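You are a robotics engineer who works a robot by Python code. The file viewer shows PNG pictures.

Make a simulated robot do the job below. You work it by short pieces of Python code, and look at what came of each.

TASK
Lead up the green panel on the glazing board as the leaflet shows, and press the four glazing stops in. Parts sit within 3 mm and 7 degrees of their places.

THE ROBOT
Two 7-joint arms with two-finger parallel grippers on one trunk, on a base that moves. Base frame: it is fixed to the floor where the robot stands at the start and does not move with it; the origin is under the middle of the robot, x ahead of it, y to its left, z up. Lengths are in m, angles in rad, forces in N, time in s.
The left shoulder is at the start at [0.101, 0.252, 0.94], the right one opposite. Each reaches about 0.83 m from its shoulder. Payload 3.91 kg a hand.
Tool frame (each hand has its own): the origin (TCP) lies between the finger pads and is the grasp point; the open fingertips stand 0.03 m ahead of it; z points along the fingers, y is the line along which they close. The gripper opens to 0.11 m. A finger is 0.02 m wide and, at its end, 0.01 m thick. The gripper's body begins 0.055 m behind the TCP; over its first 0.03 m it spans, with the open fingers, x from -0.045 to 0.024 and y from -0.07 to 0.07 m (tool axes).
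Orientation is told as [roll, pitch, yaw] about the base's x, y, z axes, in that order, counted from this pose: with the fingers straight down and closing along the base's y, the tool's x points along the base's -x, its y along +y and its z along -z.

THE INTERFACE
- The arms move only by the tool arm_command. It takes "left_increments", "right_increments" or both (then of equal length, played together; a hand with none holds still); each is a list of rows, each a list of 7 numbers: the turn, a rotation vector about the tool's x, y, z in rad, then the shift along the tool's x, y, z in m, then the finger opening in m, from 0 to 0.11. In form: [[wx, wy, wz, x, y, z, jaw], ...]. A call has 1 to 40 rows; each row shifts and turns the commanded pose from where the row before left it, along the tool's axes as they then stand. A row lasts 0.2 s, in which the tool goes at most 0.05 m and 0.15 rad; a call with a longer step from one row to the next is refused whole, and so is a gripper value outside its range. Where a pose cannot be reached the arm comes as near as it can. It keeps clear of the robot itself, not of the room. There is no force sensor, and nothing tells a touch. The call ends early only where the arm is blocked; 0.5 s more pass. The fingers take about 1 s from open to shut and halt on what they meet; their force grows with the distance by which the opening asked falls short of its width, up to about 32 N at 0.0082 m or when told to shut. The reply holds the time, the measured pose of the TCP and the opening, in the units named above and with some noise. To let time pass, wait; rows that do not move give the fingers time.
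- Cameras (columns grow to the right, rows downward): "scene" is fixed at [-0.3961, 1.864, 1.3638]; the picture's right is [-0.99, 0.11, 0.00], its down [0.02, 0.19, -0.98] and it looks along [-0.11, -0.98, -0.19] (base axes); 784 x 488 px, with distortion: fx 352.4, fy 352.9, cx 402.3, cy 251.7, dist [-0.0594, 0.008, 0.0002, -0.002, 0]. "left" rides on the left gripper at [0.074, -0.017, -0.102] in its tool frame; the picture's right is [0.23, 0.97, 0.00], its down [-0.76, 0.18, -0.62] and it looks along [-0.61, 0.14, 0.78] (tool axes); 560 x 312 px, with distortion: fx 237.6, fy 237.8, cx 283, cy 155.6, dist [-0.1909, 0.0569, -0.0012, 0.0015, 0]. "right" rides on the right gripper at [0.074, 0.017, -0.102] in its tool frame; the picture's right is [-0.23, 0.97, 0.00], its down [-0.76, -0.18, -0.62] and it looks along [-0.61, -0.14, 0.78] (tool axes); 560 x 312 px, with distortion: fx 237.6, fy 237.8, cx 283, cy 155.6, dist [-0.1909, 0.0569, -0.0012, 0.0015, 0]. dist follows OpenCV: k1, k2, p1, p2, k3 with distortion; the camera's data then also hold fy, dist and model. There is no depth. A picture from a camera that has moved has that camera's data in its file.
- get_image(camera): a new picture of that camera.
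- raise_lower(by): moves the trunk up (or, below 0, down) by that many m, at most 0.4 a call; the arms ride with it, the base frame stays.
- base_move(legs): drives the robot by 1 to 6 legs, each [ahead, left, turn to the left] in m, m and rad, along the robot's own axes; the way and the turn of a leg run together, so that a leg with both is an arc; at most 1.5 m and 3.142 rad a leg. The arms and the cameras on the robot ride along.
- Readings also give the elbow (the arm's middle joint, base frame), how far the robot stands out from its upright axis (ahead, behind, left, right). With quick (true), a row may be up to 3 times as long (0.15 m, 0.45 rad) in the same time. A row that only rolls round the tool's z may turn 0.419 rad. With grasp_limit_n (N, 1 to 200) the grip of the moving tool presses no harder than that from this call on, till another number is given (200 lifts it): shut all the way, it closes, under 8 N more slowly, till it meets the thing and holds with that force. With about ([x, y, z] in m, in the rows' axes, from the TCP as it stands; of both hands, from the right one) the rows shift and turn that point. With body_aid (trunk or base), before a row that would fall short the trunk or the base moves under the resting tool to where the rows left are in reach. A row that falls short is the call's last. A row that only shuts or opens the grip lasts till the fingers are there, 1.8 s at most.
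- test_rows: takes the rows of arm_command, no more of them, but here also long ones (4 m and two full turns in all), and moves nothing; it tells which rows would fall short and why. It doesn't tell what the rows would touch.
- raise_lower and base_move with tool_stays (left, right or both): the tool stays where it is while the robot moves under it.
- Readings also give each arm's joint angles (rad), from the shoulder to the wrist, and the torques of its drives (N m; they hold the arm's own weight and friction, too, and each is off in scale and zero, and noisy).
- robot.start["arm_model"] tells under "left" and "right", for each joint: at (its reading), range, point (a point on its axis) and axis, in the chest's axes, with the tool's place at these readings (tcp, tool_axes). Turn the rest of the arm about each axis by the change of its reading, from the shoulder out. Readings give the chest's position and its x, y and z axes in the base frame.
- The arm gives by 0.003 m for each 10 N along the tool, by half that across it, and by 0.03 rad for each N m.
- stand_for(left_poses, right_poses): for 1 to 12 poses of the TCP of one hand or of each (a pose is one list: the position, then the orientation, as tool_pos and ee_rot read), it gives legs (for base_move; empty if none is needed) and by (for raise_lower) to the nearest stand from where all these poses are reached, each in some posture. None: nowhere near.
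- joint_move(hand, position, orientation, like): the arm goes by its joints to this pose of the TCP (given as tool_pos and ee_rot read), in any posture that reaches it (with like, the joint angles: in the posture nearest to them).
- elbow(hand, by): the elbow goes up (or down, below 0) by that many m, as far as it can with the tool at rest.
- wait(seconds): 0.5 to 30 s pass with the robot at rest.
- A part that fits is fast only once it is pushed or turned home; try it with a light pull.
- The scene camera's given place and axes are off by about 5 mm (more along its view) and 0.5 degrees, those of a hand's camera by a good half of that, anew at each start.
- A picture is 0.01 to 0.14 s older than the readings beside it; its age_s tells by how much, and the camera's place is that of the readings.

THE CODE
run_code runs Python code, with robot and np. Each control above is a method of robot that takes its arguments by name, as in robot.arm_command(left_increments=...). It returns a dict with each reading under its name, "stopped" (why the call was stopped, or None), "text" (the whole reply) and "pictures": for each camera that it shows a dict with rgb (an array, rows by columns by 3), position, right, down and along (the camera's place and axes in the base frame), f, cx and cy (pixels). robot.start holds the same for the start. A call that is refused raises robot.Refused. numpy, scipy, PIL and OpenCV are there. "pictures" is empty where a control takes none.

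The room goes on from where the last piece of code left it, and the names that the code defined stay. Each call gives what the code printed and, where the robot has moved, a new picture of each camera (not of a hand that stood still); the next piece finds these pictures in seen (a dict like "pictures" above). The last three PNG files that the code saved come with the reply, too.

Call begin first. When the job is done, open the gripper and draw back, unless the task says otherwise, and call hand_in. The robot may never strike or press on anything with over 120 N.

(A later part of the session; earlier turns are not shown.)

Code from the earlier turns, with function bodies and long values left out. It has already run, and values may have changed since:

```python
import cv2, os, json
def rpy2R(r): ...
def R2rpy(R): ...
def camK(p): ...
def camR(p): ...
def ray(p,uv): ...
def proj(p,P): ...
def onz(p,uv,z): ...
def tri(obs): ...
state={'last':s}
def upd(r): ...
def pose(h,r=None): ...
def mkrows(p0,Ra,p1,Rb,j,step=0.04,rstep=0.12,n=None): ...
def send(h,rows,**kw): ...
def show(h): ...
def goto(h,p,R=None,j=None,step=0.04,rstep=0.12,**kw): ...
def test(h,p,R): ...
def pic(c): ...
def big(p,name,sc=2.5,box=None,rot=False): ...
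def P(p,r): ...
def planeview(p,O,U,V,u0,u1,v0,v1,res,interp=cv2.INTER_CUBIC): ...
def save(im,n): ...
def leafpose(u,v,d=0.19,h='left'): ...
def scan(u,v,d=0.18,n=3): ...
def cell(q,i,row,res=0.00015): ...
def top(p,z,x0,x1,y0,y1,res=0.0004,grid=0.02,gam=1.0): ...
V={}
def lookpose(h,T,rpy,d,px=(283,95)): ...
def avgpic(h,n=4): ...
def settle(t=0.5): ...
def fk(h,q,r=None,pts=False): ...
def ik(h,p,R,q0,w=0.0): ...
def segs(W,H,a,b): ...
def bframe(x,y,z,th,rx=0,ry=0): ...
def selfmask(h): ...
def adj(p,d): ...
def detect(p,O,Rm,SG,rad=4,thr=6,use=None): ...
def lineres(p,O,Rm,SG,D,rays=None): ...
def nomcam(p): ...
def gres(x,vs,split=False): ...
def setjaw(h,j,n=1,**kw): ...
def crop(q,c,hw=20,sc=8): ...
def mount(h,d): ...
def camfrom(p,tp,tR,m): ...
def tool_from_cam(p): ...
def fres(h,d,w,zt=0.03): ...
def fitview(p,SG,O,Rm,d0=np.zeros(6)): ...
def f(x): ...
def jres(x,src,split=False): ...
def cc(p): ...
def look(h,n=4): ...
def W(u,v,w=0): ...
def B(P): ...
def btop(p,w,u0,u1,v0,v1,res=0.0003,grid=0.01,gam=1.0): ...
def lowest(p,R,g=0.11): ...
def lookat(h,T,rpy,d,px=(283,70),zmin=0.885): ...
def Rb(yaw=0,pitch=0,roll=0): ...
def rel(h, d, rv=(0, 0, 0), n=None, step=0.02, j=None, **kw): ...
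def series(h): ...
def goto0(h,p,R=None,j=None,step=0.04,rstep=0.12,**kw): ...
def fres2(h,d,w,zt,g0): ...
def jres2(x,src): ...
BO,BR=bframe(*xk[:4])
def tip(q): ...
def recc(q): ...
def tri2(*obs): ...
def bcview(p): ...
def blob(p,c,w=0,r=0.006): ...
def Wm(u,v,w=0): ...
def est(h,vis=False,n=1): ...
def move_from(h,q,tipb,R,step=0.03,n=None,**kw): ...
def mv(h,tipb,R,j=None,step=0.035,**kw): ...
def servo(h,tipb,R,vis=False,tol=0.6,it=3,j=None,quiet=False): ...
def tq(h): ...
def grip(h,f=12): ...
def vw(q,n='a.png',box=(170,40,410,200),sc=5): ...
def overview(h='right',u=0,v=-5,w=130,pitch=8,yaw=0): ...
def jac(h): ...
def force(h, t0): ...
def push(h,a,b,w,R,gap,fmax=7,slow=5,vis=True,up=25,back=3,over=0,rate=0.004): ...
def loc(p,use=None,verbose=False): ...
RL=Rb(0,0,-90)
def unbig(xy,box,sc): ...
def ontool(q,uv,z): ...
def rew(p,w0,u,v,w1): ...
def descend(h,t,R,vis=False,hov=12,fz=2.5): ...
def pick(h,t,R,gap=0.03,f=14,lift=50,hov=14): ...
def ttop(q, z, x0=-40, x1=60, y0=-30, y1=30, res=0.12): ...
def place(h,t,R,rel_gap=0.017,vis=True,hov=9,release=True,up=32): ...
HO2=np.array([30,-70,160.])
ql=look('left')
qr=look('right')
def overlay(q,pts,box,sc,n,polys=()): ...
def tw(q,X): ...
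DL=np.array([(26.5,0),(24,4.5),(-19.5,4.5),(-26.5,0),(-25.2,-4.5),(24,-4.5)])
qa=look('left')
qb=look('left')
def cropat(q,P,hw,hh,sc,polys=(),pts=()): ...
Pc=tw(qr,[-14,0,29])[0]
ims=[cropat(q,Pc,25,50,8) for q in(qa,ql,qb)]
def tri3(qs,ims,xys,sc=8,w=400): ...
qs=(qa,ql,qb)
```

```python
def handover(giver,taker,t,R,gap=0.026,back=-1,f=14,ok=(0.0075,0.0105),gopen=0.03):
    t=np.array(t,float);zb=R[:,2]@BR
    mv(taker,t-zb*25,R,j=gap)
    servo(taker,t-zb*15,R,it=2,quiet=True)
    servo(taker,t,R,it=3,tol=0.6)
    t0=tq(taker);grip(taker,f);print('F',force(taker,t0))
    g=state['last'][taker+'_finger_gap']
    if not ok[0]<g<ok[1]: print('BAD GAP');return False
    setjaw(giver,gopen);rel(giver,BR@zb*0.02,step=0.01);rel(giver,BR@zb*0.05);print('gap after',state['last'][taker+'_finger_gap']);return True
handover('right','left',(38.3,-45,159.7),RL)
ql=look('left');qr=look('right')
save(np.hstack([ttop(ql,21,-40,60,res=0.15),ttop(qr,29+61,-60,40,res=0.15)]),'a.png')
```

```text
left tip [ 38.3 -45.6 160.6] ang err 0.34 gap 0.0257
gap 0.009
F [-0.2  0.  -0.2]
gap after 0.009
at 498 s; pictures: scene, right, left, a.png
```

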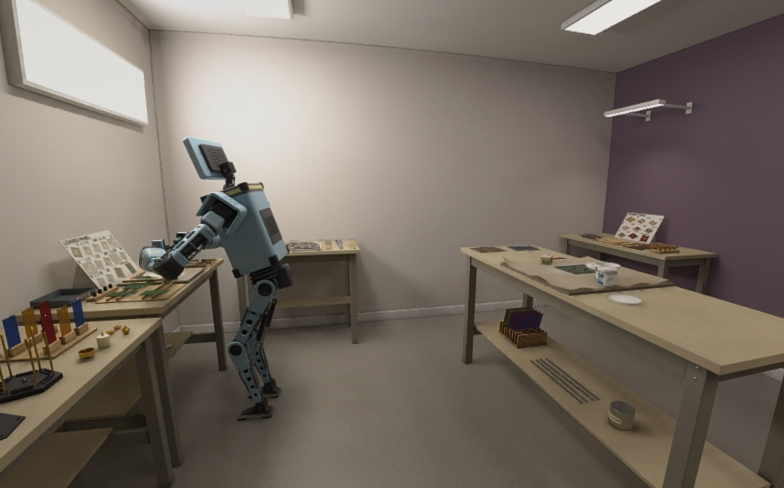

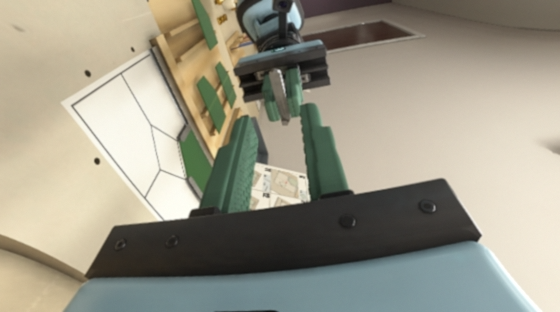

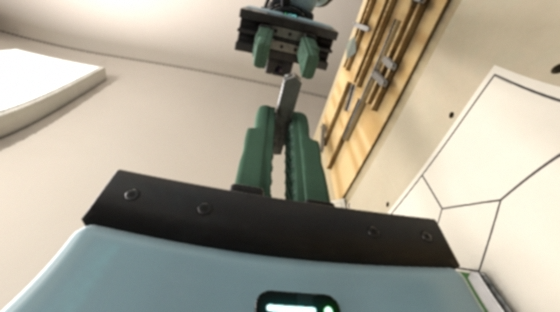

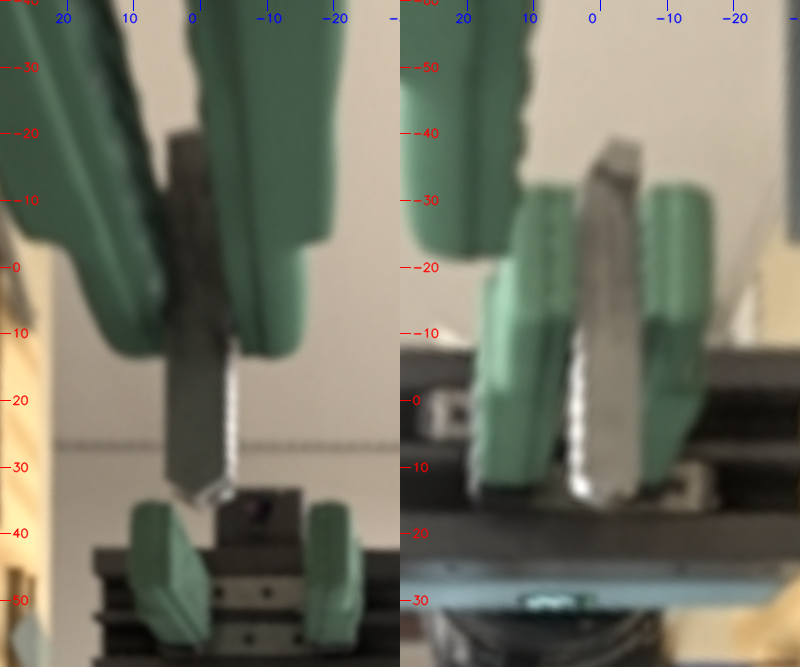

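```python
mv('left',(-200,-60,150),Rb(0),step=0.03)
mv('right',(60,0,90),Rb(0),j=0.0)
q=push('right',(8,30),(8,39.5),0.8,Rb(0),0.0,fmax=2.0,slow=5)
q=overview('right',-15,25,45)
save(btop(q,0.007,-0.08,0.04,-0.02,0.125,0.00016),'a.png')
```

```text
right tip [ 7.8 30.   1.3] ang err 0.25 gap 0.0
   [ 7.6 33.3 -0.3] [ 0.2 -0.5  1.5]
   [ 9.2 35.7  0.9] [ 0.1 -0.6  1.2]
   [ 7.2 37.1  0.8] [ 0.1 -0.5  1.4]
   [ 7.2 38.   0.4] [-0.2  0.  -0.7]
   [ 8.2 38.1  0.3] [0.4 2.7 1.3]
loc n 75 holes 1 res 0.031 shift mm [0.06 0.43 0.47]
at 514 s; pictures: scene, right, left, a.png
```

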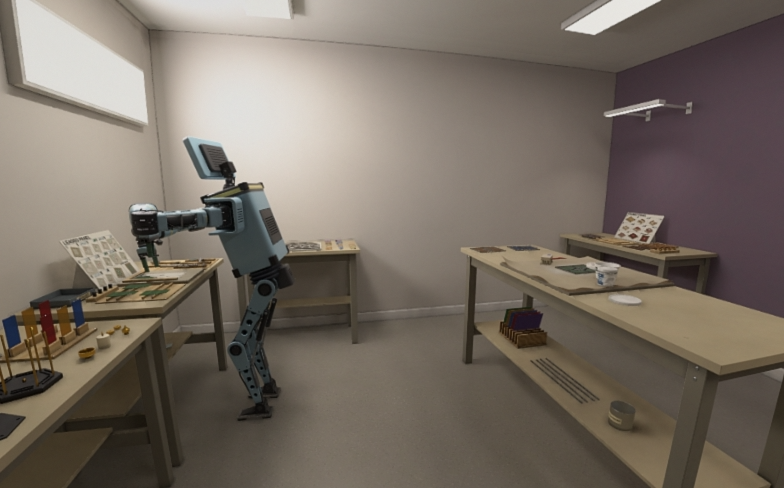

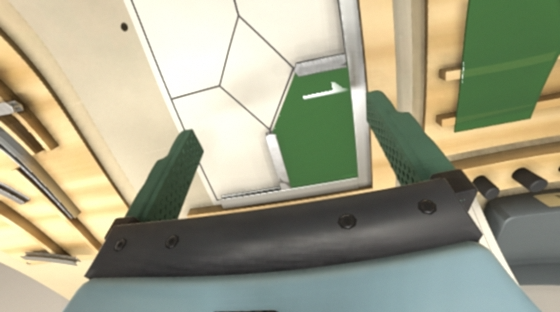

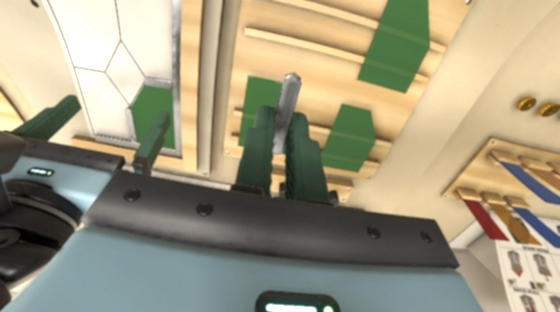

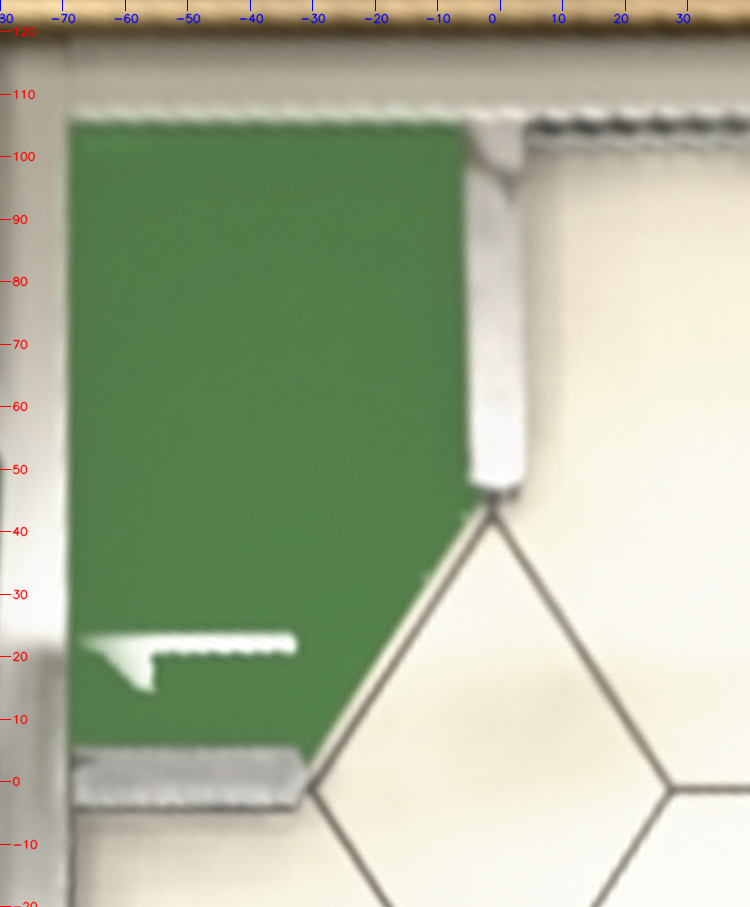

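```python
mv('right',(300,-60,130),Rb(0))
ANG=np.degrees(np.arctan2(46,30));tTL=np.array([30,46])/np.hypot(30,46);nTL=np.array([tTL[1],-tTL[0]])
cTL=np.array([-15.4,23.9]);t=cTL+24*nTL+7*tTL
mv('left',(*t,40),Rb(ANG-90))
place('left',(*t,0.2),Rb(ANG-90))
p=cTL+50*nTL
mv('left',(*p,50),Rb(ANG),j=0.06);settle();show('left')
q=est('left',True,3);im=btop(q,0.007,-0.06,0.05,-0.03,0.07,0.00013);save(im,'a.png')
```

```text
left tip [ 8.3 16.7  8.9] ang err 0.53 gap 0.009
[ 7.5 16.4  3.4] [-0.6 -0.6  0.4]
[ 8.7 17.3  1.3] [ 0.2 -0.3 -0.7]
[ 8.6 16.1 -0.1] [-0.4  0.3 -0.7]
left [ 0.7295 -0.1821  0.9373] [ 0.1 -0.1 63.1] gap 0.0593 q [1.679, 0.246, -1.532, 1.525, 1.367, -1.552, 2.375]
at 529 s; pictures: scene, right, left, a.png
```

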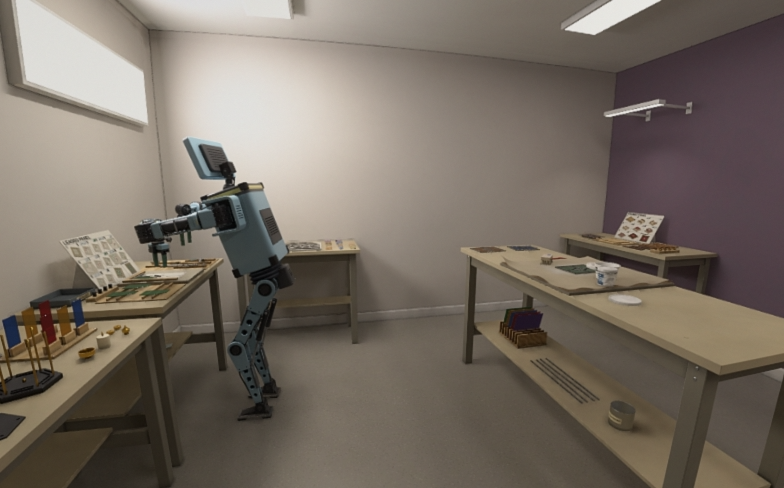

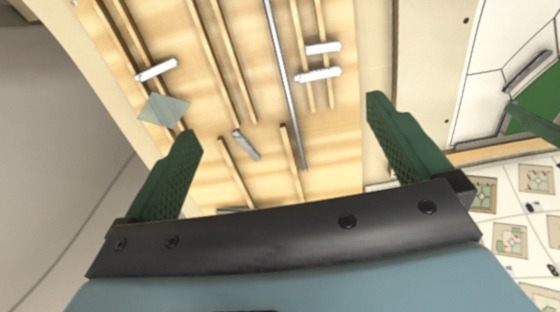

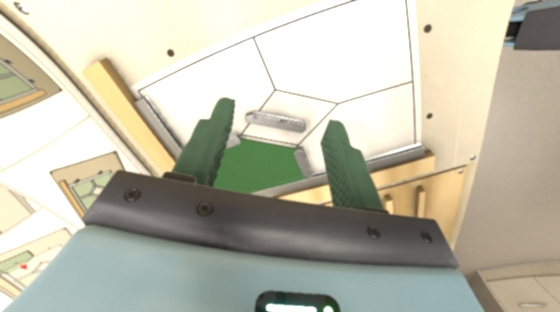

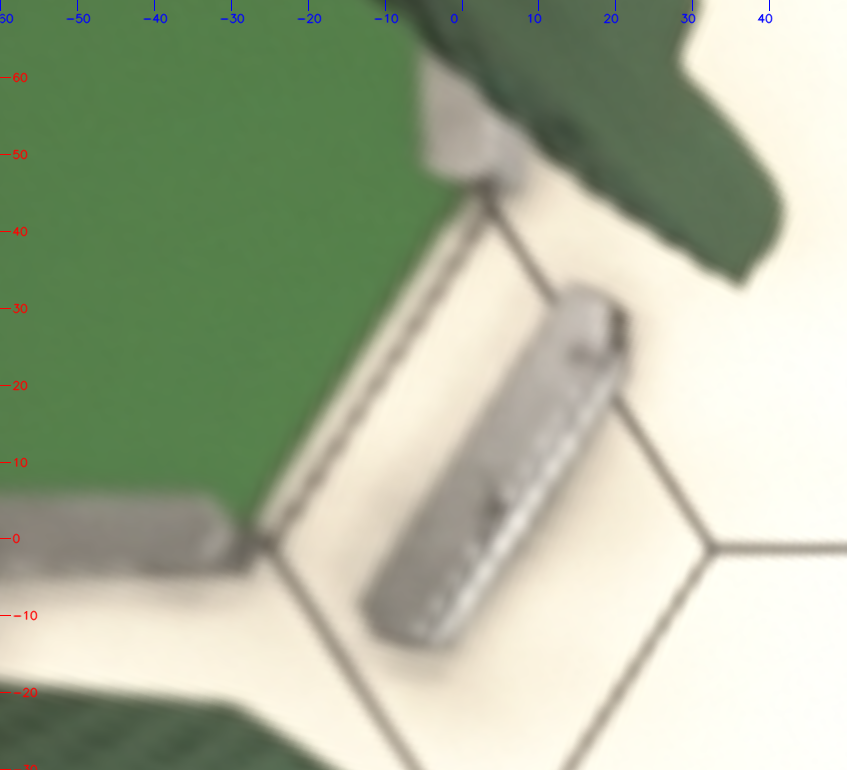

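```python
a=cTL+43*nTL-2.4*tTL;b=cTL+12.5*nTL-1.0*tTL
q=push('left',a,b,0.5,Rb(ANG),0.015,fmax=4,slow=9)
q=overview('left',-5,15,50)
save(btop(q,0.007,-0.08,0.04,-0.03,0.125,0.00016),'a.png')
print(cTL+14*nTL)
```

```text
left tip [19.1 -2.1  0.1] ang err 0.31 gap 0.0153
   [8.6 8.8 0.8] [-0.7 -0.5  1.2]
   [ 2.1 10.4  0.2] [-1.  -0.7  0.8]
   [ 1.  11.5  0.1] [-1.5 -1.1  2.6]
   [-0.4 12.9  0.1] [-0.9 -0.9  2.7]
   [-1.6 12.9  0.4] [-1.  -1.2  1.7]
   [-2.3 14.1  0.5] [-1.  -0.8  1.6]
   [-4.2 14.6  0.7] [-1.2 -1.1  2.2]
   [-4.6 15.2  0.5] [-2.1  1.8 -0.1]
   [-4.4 15.6  0.3] [-3.9  3.4  2.2]
loc n 62 holes 0 res 0.034 shift mm [-0.02  0.04 -0.48]
[-3.6735 16.2523]
at 543 s; pictures: scene, left, a.png
```

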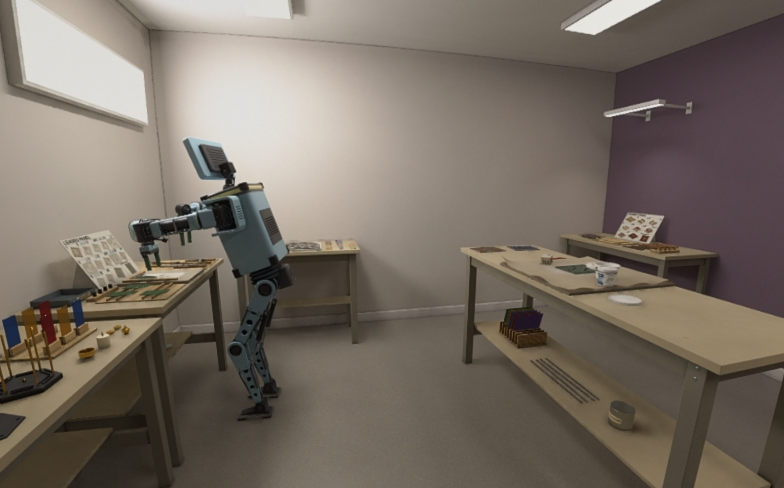

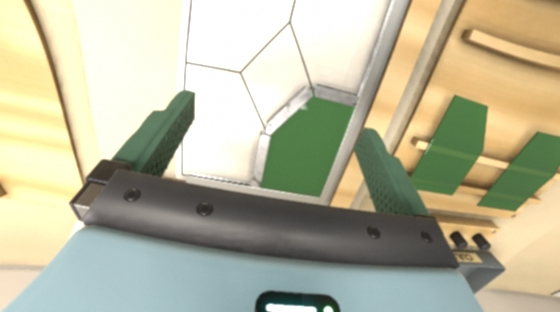

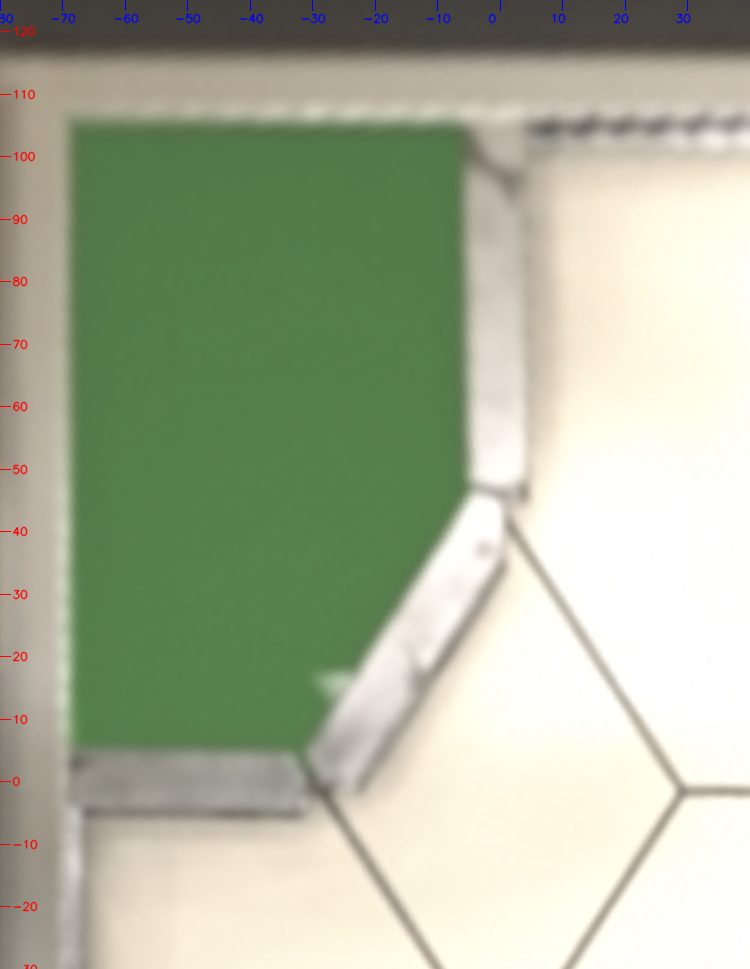

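```python
mv('left',(-260,-40,150),Rb(0))
mv('right',(458,-37,45),Rb(-56.9),j=0.075);settle();show('right')
q=look('right');V['d1']=q;save(btop(q,0.003,0.40,0.52,-0.1,0.01,0.00015),'a.png')
```

```text
right [ 0.7418 -0.6155  0.9328] [ -0.4  -0.1 -50.6] gap 0.0746 q [1.475, 1.087, -1.26, 1.609, -1.765, 1.525, -1.758]
at 548 s; pictures: scene, right, left, a.png
```

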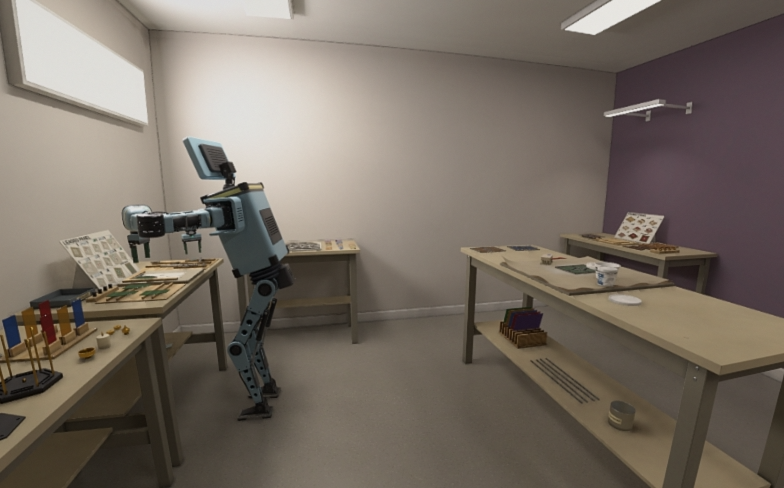

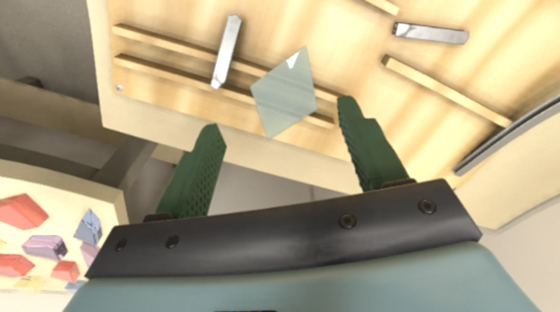

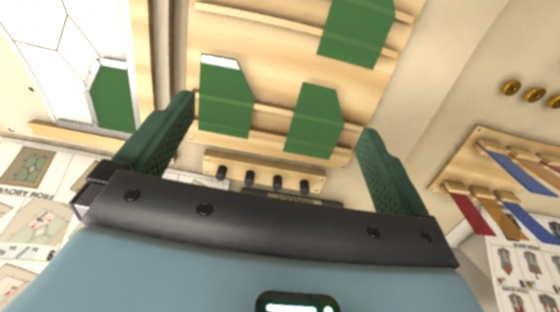

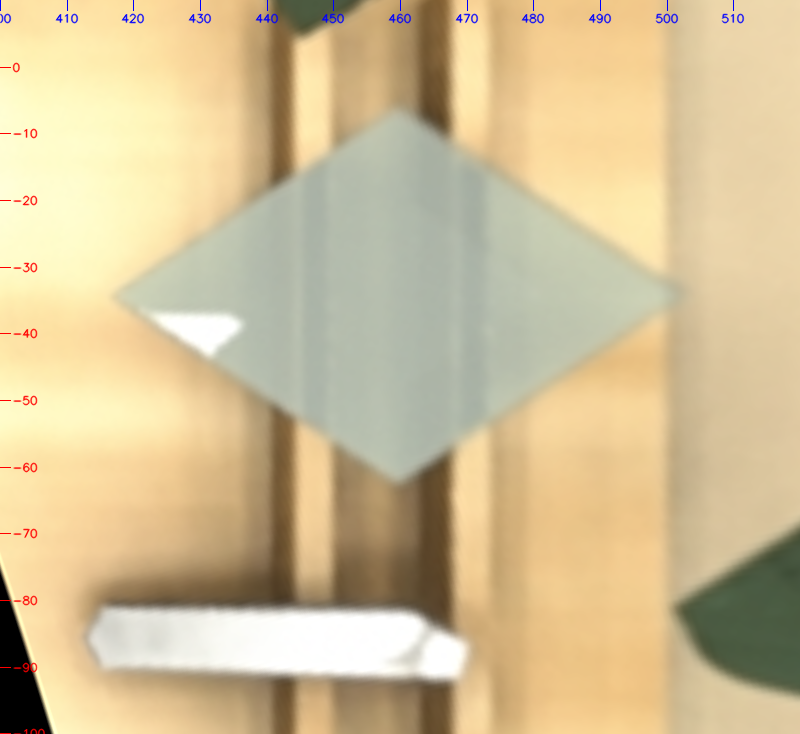

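```python
pick('right',(459.8,-34.4,-0.3),Rb(-56.6),gap=0.06,f=12)
c0=np.array([-0.6,0.6]);t=c0+12*nTL
mv('right',(200,-20,60),Rb(0));mv('right',(*t,25),Rb(90-ANG))
q=servo('right',(*t,10),Rb(90-ANG),vis=True)
save(np.hstack([ttop(state['gq'],26,-50,50,-40,40,res=0.15),ttop(look('right'),26,-50,50,-40,40,res=0.15)]),'a.png')
```

```text
down at [459.2 -34.2  -0.5] F [0.1 0.1 0.2]
gap 0.0467
gripped at [459.2 -34.3  -0.2]
gap 0.0467
right tip [ 9.7 -6.6  9.7] ang err 0.20 gap 0.0467
at 562 s; pictures: scene, right, a.png
```

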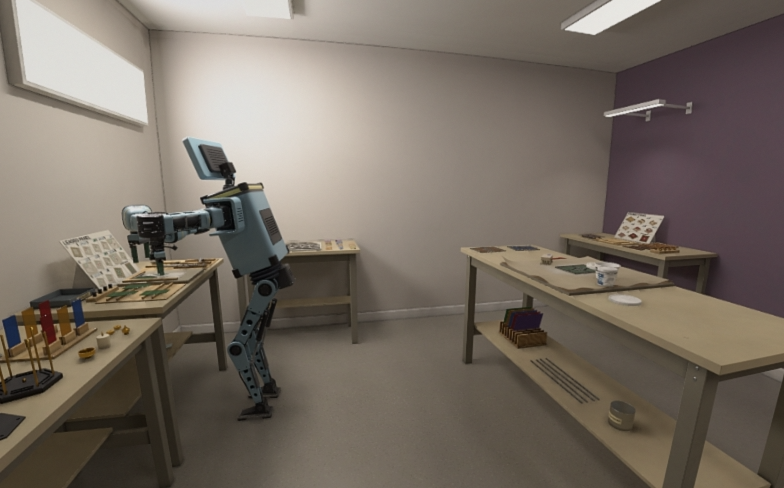

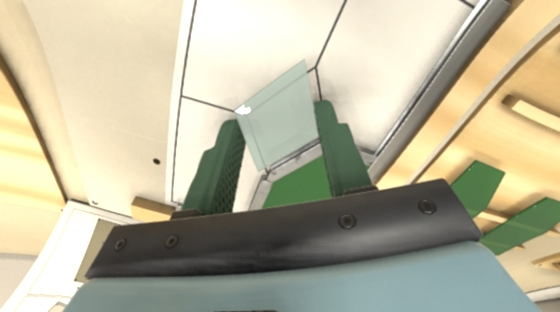

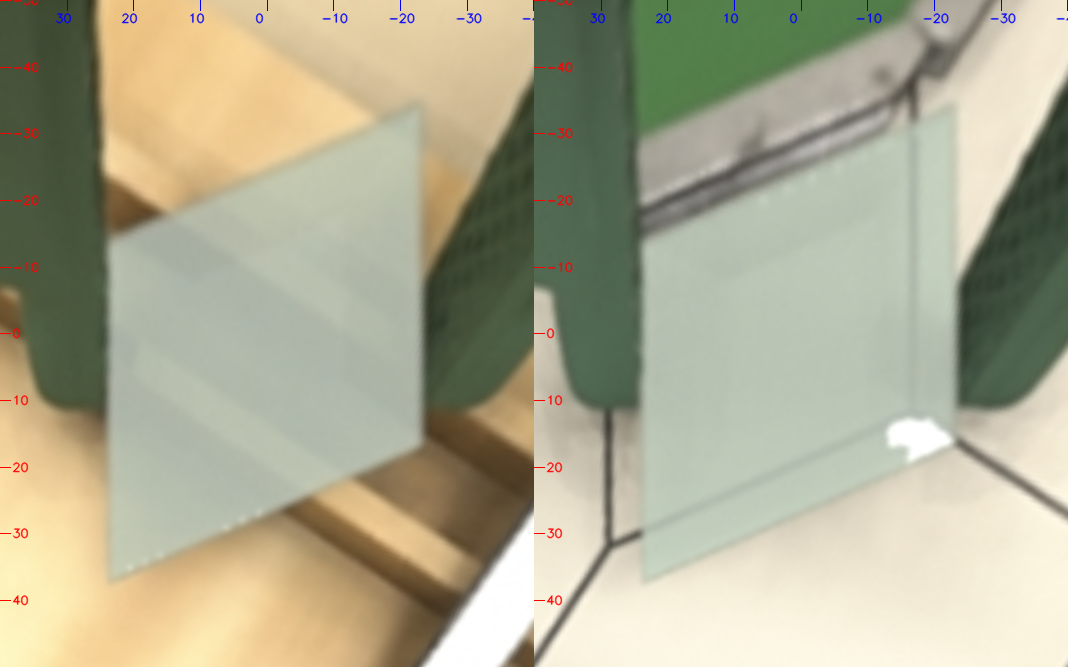

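```python
USE=[0,3,5,6]
place('right',(*t,0.2),Rb(90-ANG),rel_gap=0.055)
p=c0+55*nTL
mv('right',(*p,45),Rb(ANG),j=0.09);settle();show('right')
q=est('right',True,3);im=btop(q,0.003,-0.05,0.06,-0.07,0.07,0.00016);save(im,'a.png')
```

```text
right tip [ 8.9 -5.5  8.7] ang err 0.34 gap 0.0467
[ 9.3 -6.6  3.1] [ 0.1 -0.5  0.5]
[ 9.  -4.8  0.6] [ 0.1 -0.1  1. ]
[ 9.5 -5.8  0.8] [ 0.5 -0.7  0.9]
[ 9.5 -5.8  0.4] [-0.1 -0.8 -1.6]
right [ 0.7068 -0.2046  0.9322] [-0.5 -0.5 63.4] gap 0.0897 q [1.648, 0.229, -1.518, 1.595, -1.82, 1.566, -2.887]
at 570 s; pictures: scene, right, a.png
```

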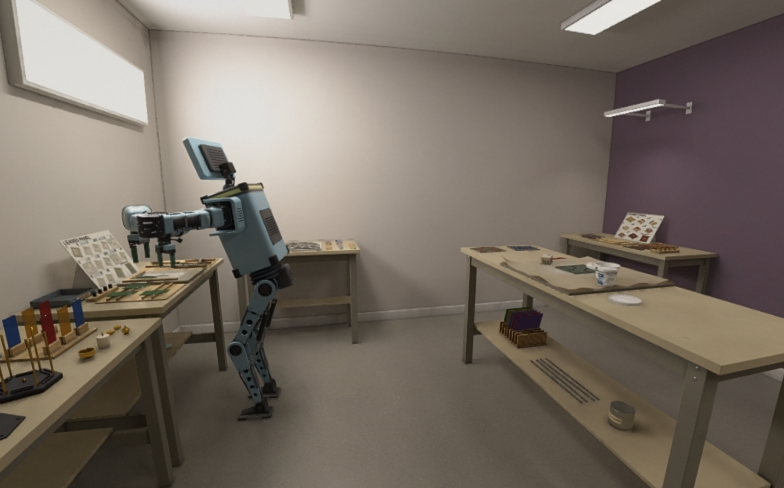

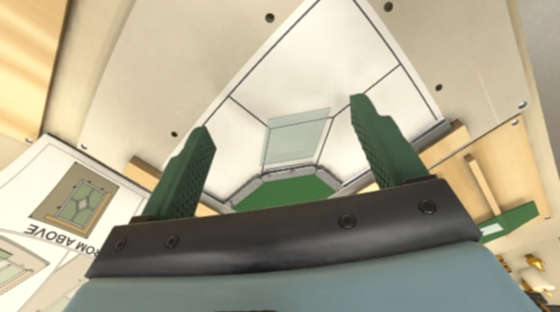

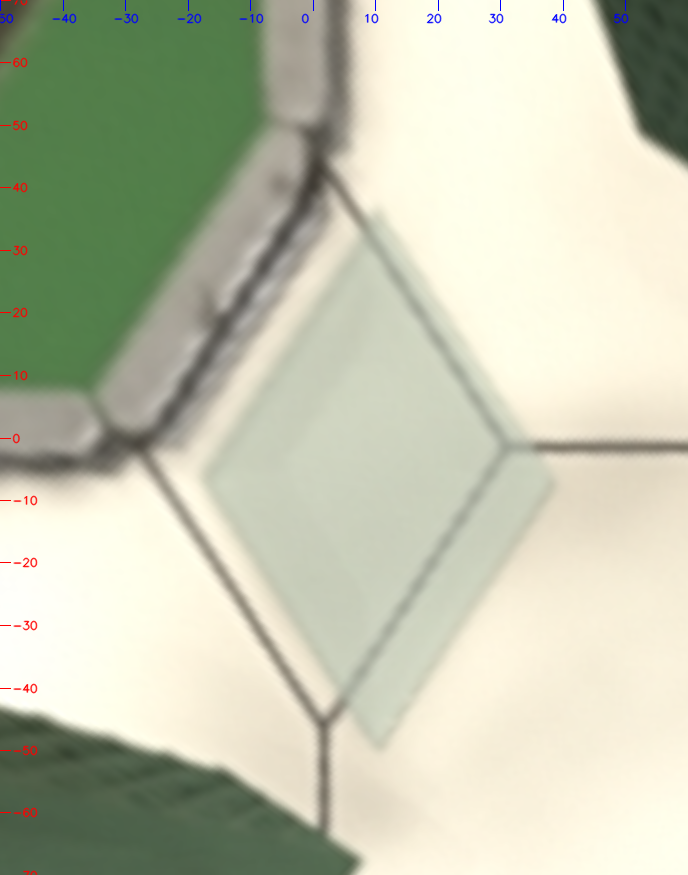

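```python
a=c0+52*nTL-1*tTL;b=c0+31*nTL-1*tTL
q=push('right',a,b,0.3,Rb(ANG),0.005,fmax=3.5,slow=8)
print((tip(q)[:2]-c0)@nTL)
q=overview('right',0,5,55)
save(btop(q,0.003,-0.06,0.06,-0.07,0.07,0.00016),'a.png')
```

```text
right tip [ 42.3 -28.7   0.7] ang err 0.25 gap 0.0149
   [ 31.9 -21.1   1.1] [-0.1  0.5  0.2]
   [ 30.7 -20.8  -0.1] [-0.4  0.8 -1.6]
   [ 28.6 -20.4   0.9] [0.1 0.5 0.1]
   [ 28.4 -18.1  -0.1] [-0.3  0.6 -0.9]
   [ 27.  -18.9   0.8] [ 0.1 -0.   0.8]
   [ 26.3 -17.3  -0.1] [-1.   1.4 -1. ]
   [ 26.2 -17.2   0.3] [-3.1  1.7  1. ]
32.151137296371616
loc n 59 holes 2 res 0.025 shift mm [ 0.3   0.11 -0.01]
at 584 s; pictures: scene, right, a.png
```

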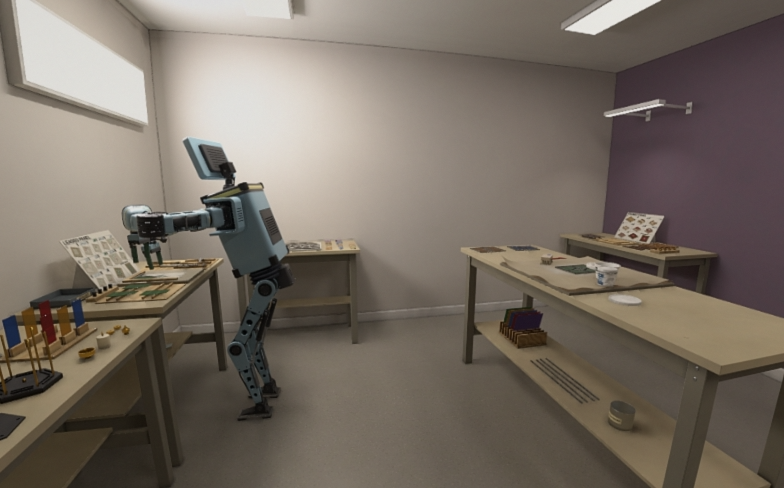

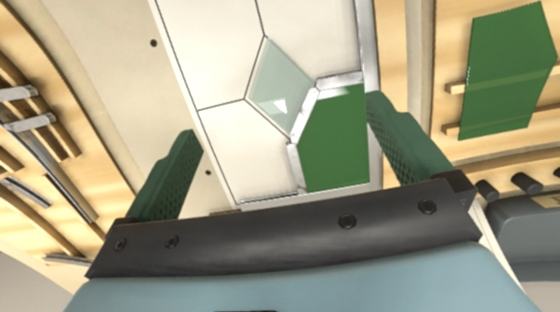

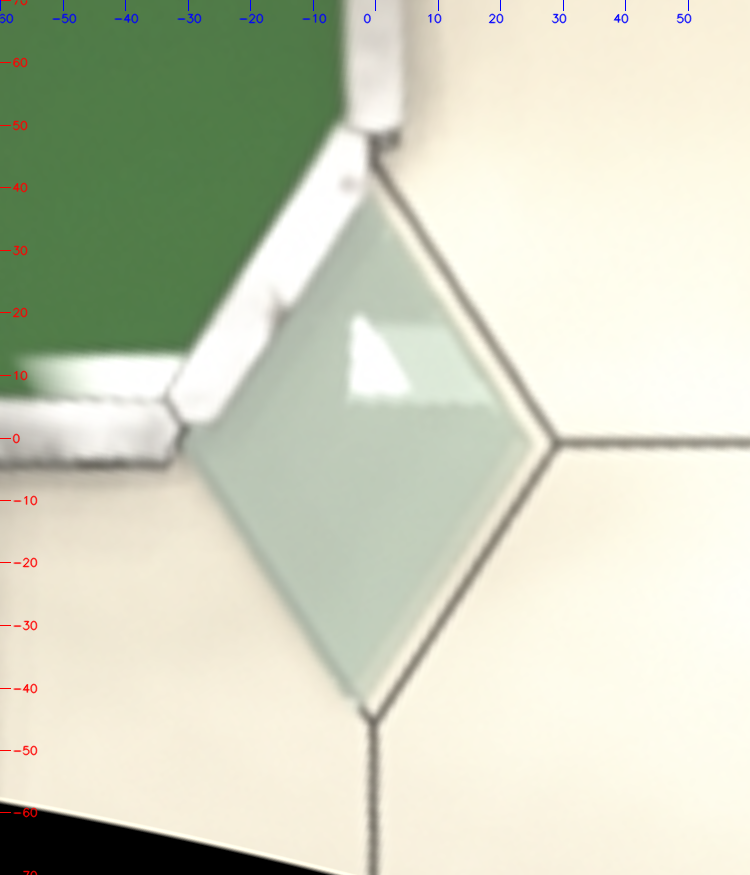

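```python
mv('right',(200,-100,70),Rb(-60),j=0.05)
mv('right',(265,-160,45),Rb(-90));settle()
q=look('right');V['l1']=q;ia=btop(q,0.007,0.21,0.32,-0.19,-0.13,0.00012)
mv('right',(262,-42,45),Rb(-90),j=0.07);settle()
q=look('right');V['h1']=q;ib=btop(q,0.007,0.21,0.32,-0.08,-0.02,0.00012)
save(np.vstack([ib,ia]),'a.png')
```

```text
at 591 s; pictures: scene, right, a.png
```

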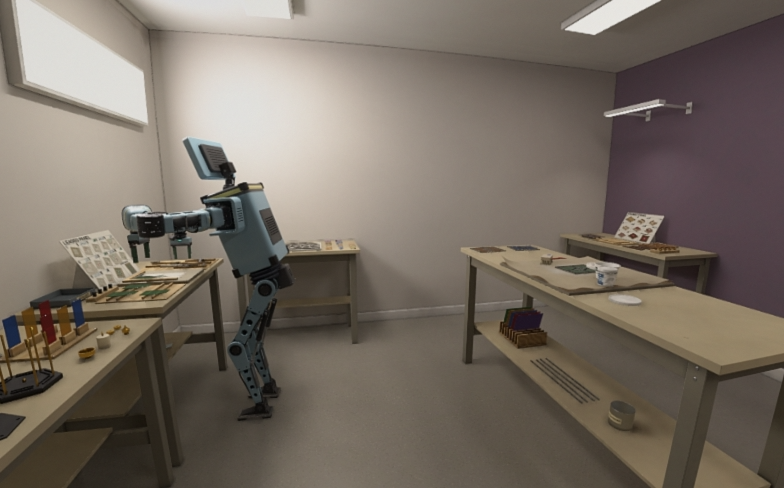

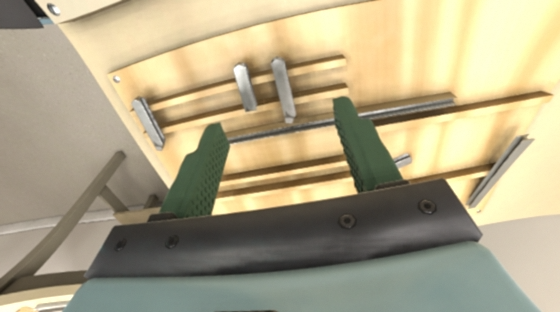

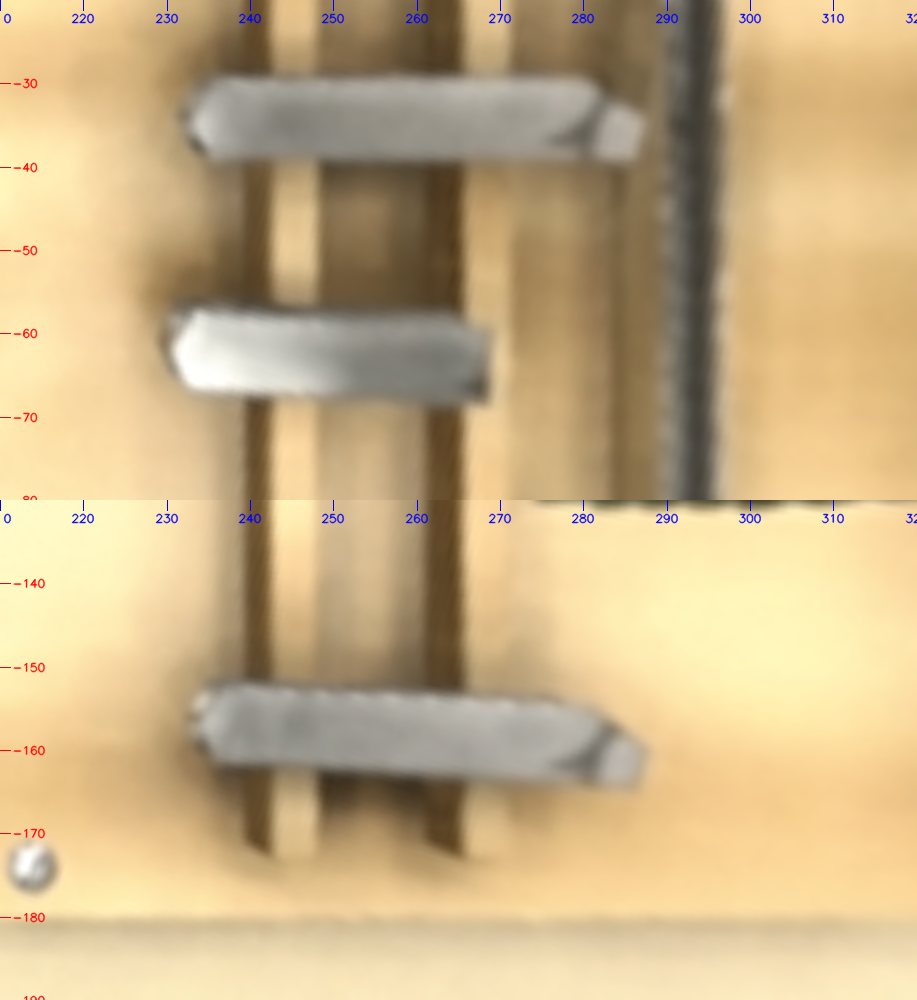

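```python
mv('right',(261,-158.5,40),Rb(-93.7),j=0.022)
pick('right',(261,-158.5,-0.3),Rb(-93.7),gap=0.022)
tBL=np.array([30,-46])/np.hypot(30,46);nBL=np.array([-46,-30])/np.hypot(30,46)
cBL=np.array([-15.7,-22.3])
t=cBL+24*nBL
mv('right',(60,-60,50),Rb(-120));mv('right',(*t,25),Rb(-ANG-90))
q=servo('right',(*t,10),Rb(-ANG-90),vis=True)
q=look('right')
save(np.hstack([ttop(state['gq'],22,-40,40,res=0.15),ttop(q,22,-40,40,res=0.15)]),'a.png');print(t)
```

```text
down at [ 260.6 -158.6   -0.2] F [-1.2  0.9 -1.5]
gap 0.0089
gripped at [ 259.8 -158.8    0.1]
gap 0.0089
right tip [-35.6 -35.7   9.5] ang err 0.35 gap 0.0089
[-35.8027 -35.4104]
at 606 s; pictures: scene, right, a.png
```

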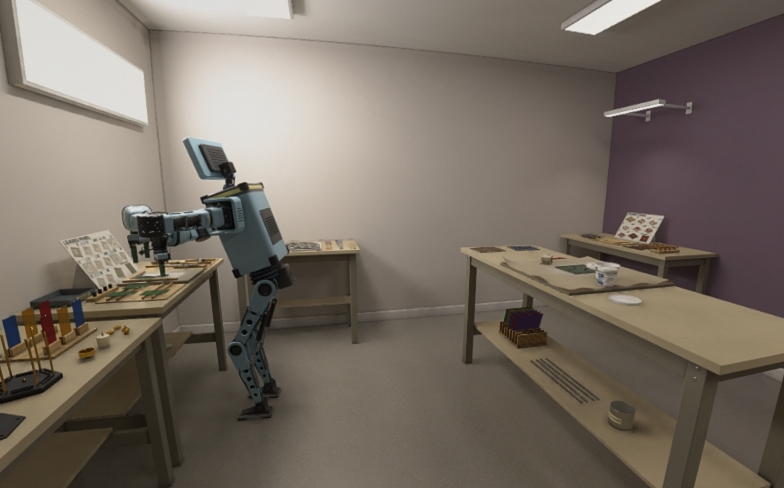

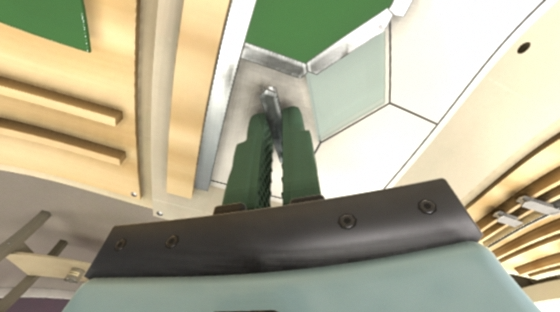

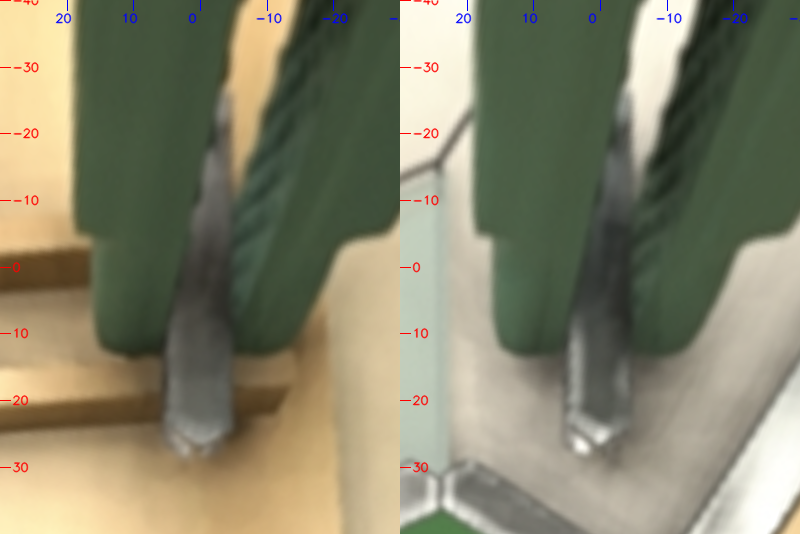

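```python
t=cBL+23*nBL+3.7*tBL
place('right',(*t,0.2),Rb(-ANG-90))
a=cBL+41.5*nBL+4.5*tBL;b=cBL+12.5*nBL+4.5*tBL
mv('right',(*a,40),Rb(-ANG),j=0.008)
q=push('right',a,b,0.4,Rb(-ANG),0.008,fmax=2.0,slow=6)
print((tip(q)[:2]-cBL)@nBL)
q=overview('right',-5,-5,55)
save(btop(q,0.007,-0.07,0.05,-0.07,0.07,0.00016),'a.png')
```

```text
right tip [-33.  -37.4   9.6] ang err 0.60 gap 0.0089
[-31.8 -38.1   3.5] [ 0.  -0.5  0.6]
[-34.1 -37.8   0.4] [ 0.2 -0.1 -0. ]
right tip [-48.4 -48.9   0.2] ang err 0.13 gap 0.0088
   [-36.4 -41.9  -0.2] [ 0.5  0.2 -1.2]
   [-29.6 -35.4   0.8] [ 0.2  0.3 -0. ]
   [-27.6 -35.9   0.6] [0.3 0.5 0.2]
   [-26.3 -34.8  -0.1] [-0.1 -0.  -0.3]
   [-25.1 -34.2   0.9] [0.1 0.3 0.2]
   [-24.  -32.2   0.2] [ 0.1  0.4 -0.8]
12.40074468034749
loc n 64 holes 2 res 0.024 shift mm [-0.07 -0.33  0.53]
at 628 s; pictures: scene, right, a.png
```

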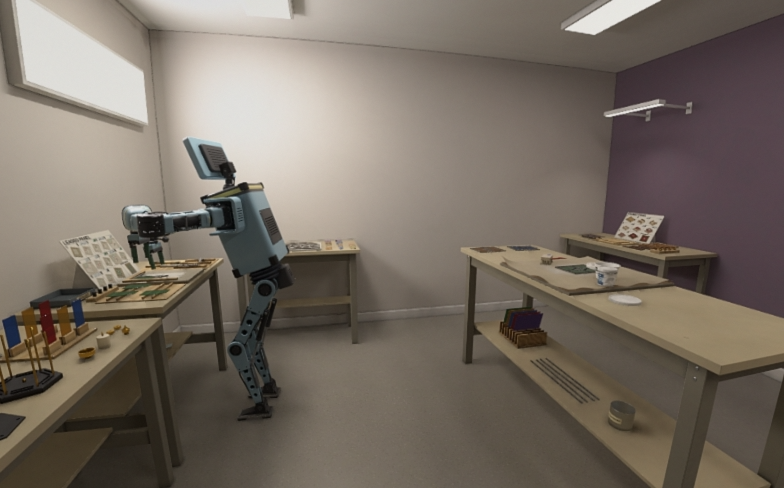

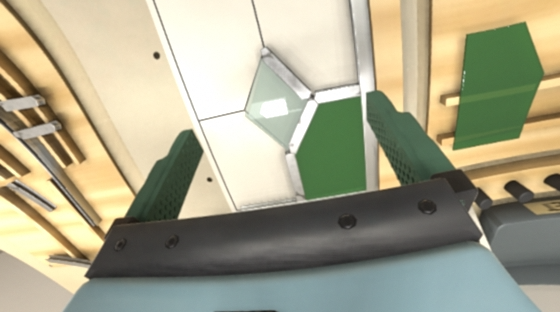

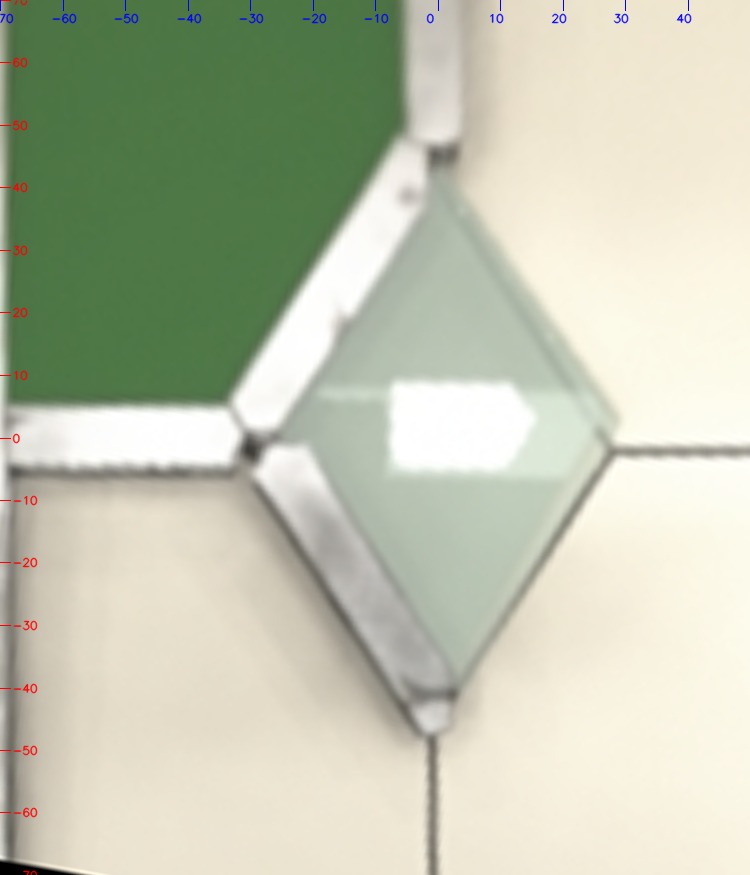

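```python
n1,n2,d1=V['n1'],V['n2'],V['d1']
print(tri2((n1,6.5,411,-87.3),(n2,6.5,411.7,-91.5),(d1,3,413,-85.5)))
print(tri2((n1,6.5,468.5,-87.3),(n2,6.5,467,-84),(d1,3,470.5,-87.5)))
mv('right',(300,-90,80),Rb(-60),j=0.06)
mv('right',(440,-87,50),Rb(-90));settle();k1=look('right')
mv('right',(440,-70,30),Rb(0,-15),j=0.09);settle();k2=look('right')
save(np.vstack([btop(k,0.005,0.39,0.49,-0.115,-0.06,0.00012) for k in(k1,k2)]),'a.png')
```

```text
(array([414.5, -87.2,  -6.1]), [[0.3, -0.3], [-0.3, 0.0], [-0.5, -0.3]])
(array([464.9, -86.5,  13.2]), [[0.5, -0.2], [-0.4, 0.1], [-0.6, -0.8]])
at 637 s; pictures: scene, right, a.png
```

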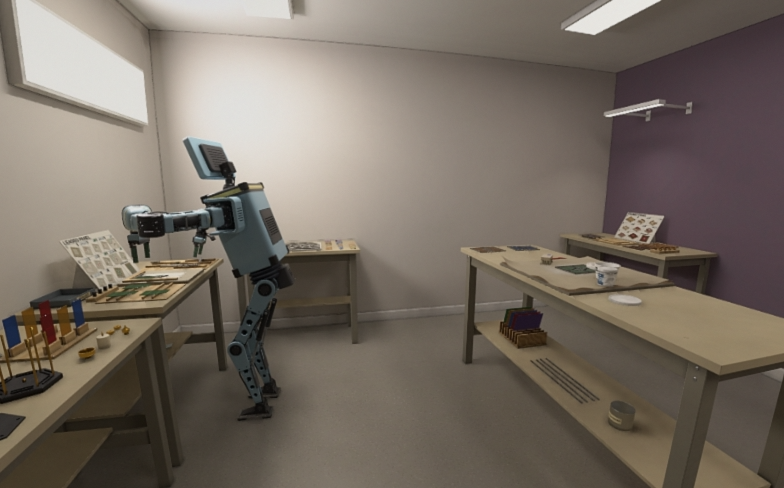

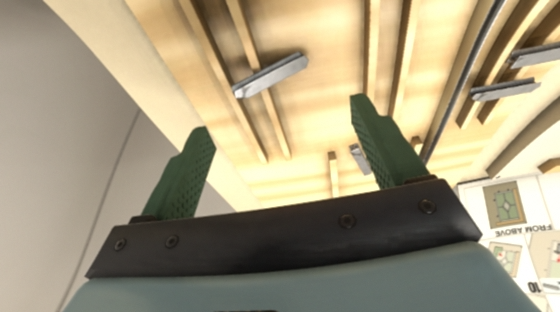

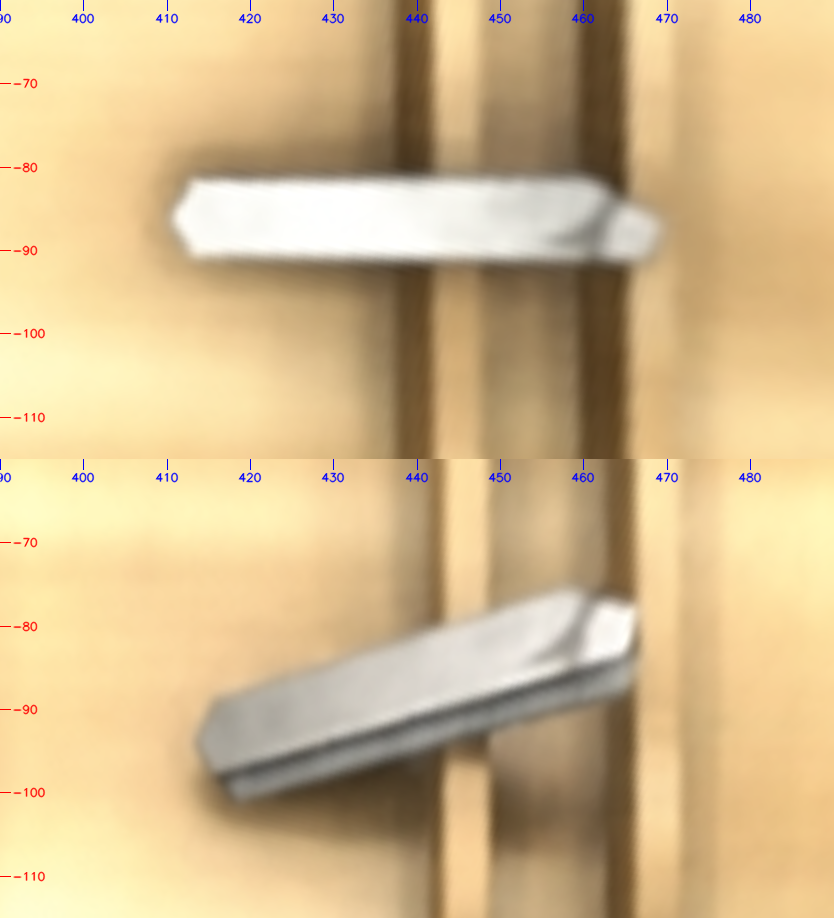

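```python
print(tri2((k1,5,410.8,-86),(k2,5,413.3,-94)),tri2((k1,5,469.7,-87),(k2,5,466.5,-78)))
mv('right',(400,-60,60),Rb(-40),j=0.016)
mv('right',(260.4,-34.5,40),Rb(-90.4))
pick('right',(260.4,-34.3,-0.3),Rb(-90.4),gap=0.016)
tTR=-tBL;nTR=-nBL;cTR=np.array([14.3,23.7])
t=cTR+26*nTR-4*tTR
mv('right',(120,10,50),Rb(-30));mv('right',(*t,25),Rb(90-ANG))
q=servo('right',(*t,10),Rb(90-ANG),vis=True)
q=look('right')
save(np.hstack([ttop(state['gq'],22,-40,40,res=0.15),ttop(q,22,-40,40,res=0.15)]),'a.png');print(t)
```

```text
(array([413.3, -87.1,  -5.4]), [[-0.4, -0.6], [-0.6, 0.5]]) (array([462.7, -86. ,  15.8]), [[-0.1, -0.2], [-0.2, 0.2]])
down at [260.9 -34.    0. ] F [ 0.1 -0.1  0.9]
gap 0.0087
gripped at [260.6 -34.2   0.1]
gap 0.0087
right tip [39.  34.5  9.7] ang err 0.38 gap 0.0087
[38.2629 34.5525]
at 655 s; pictures: scene, right, a.png
```

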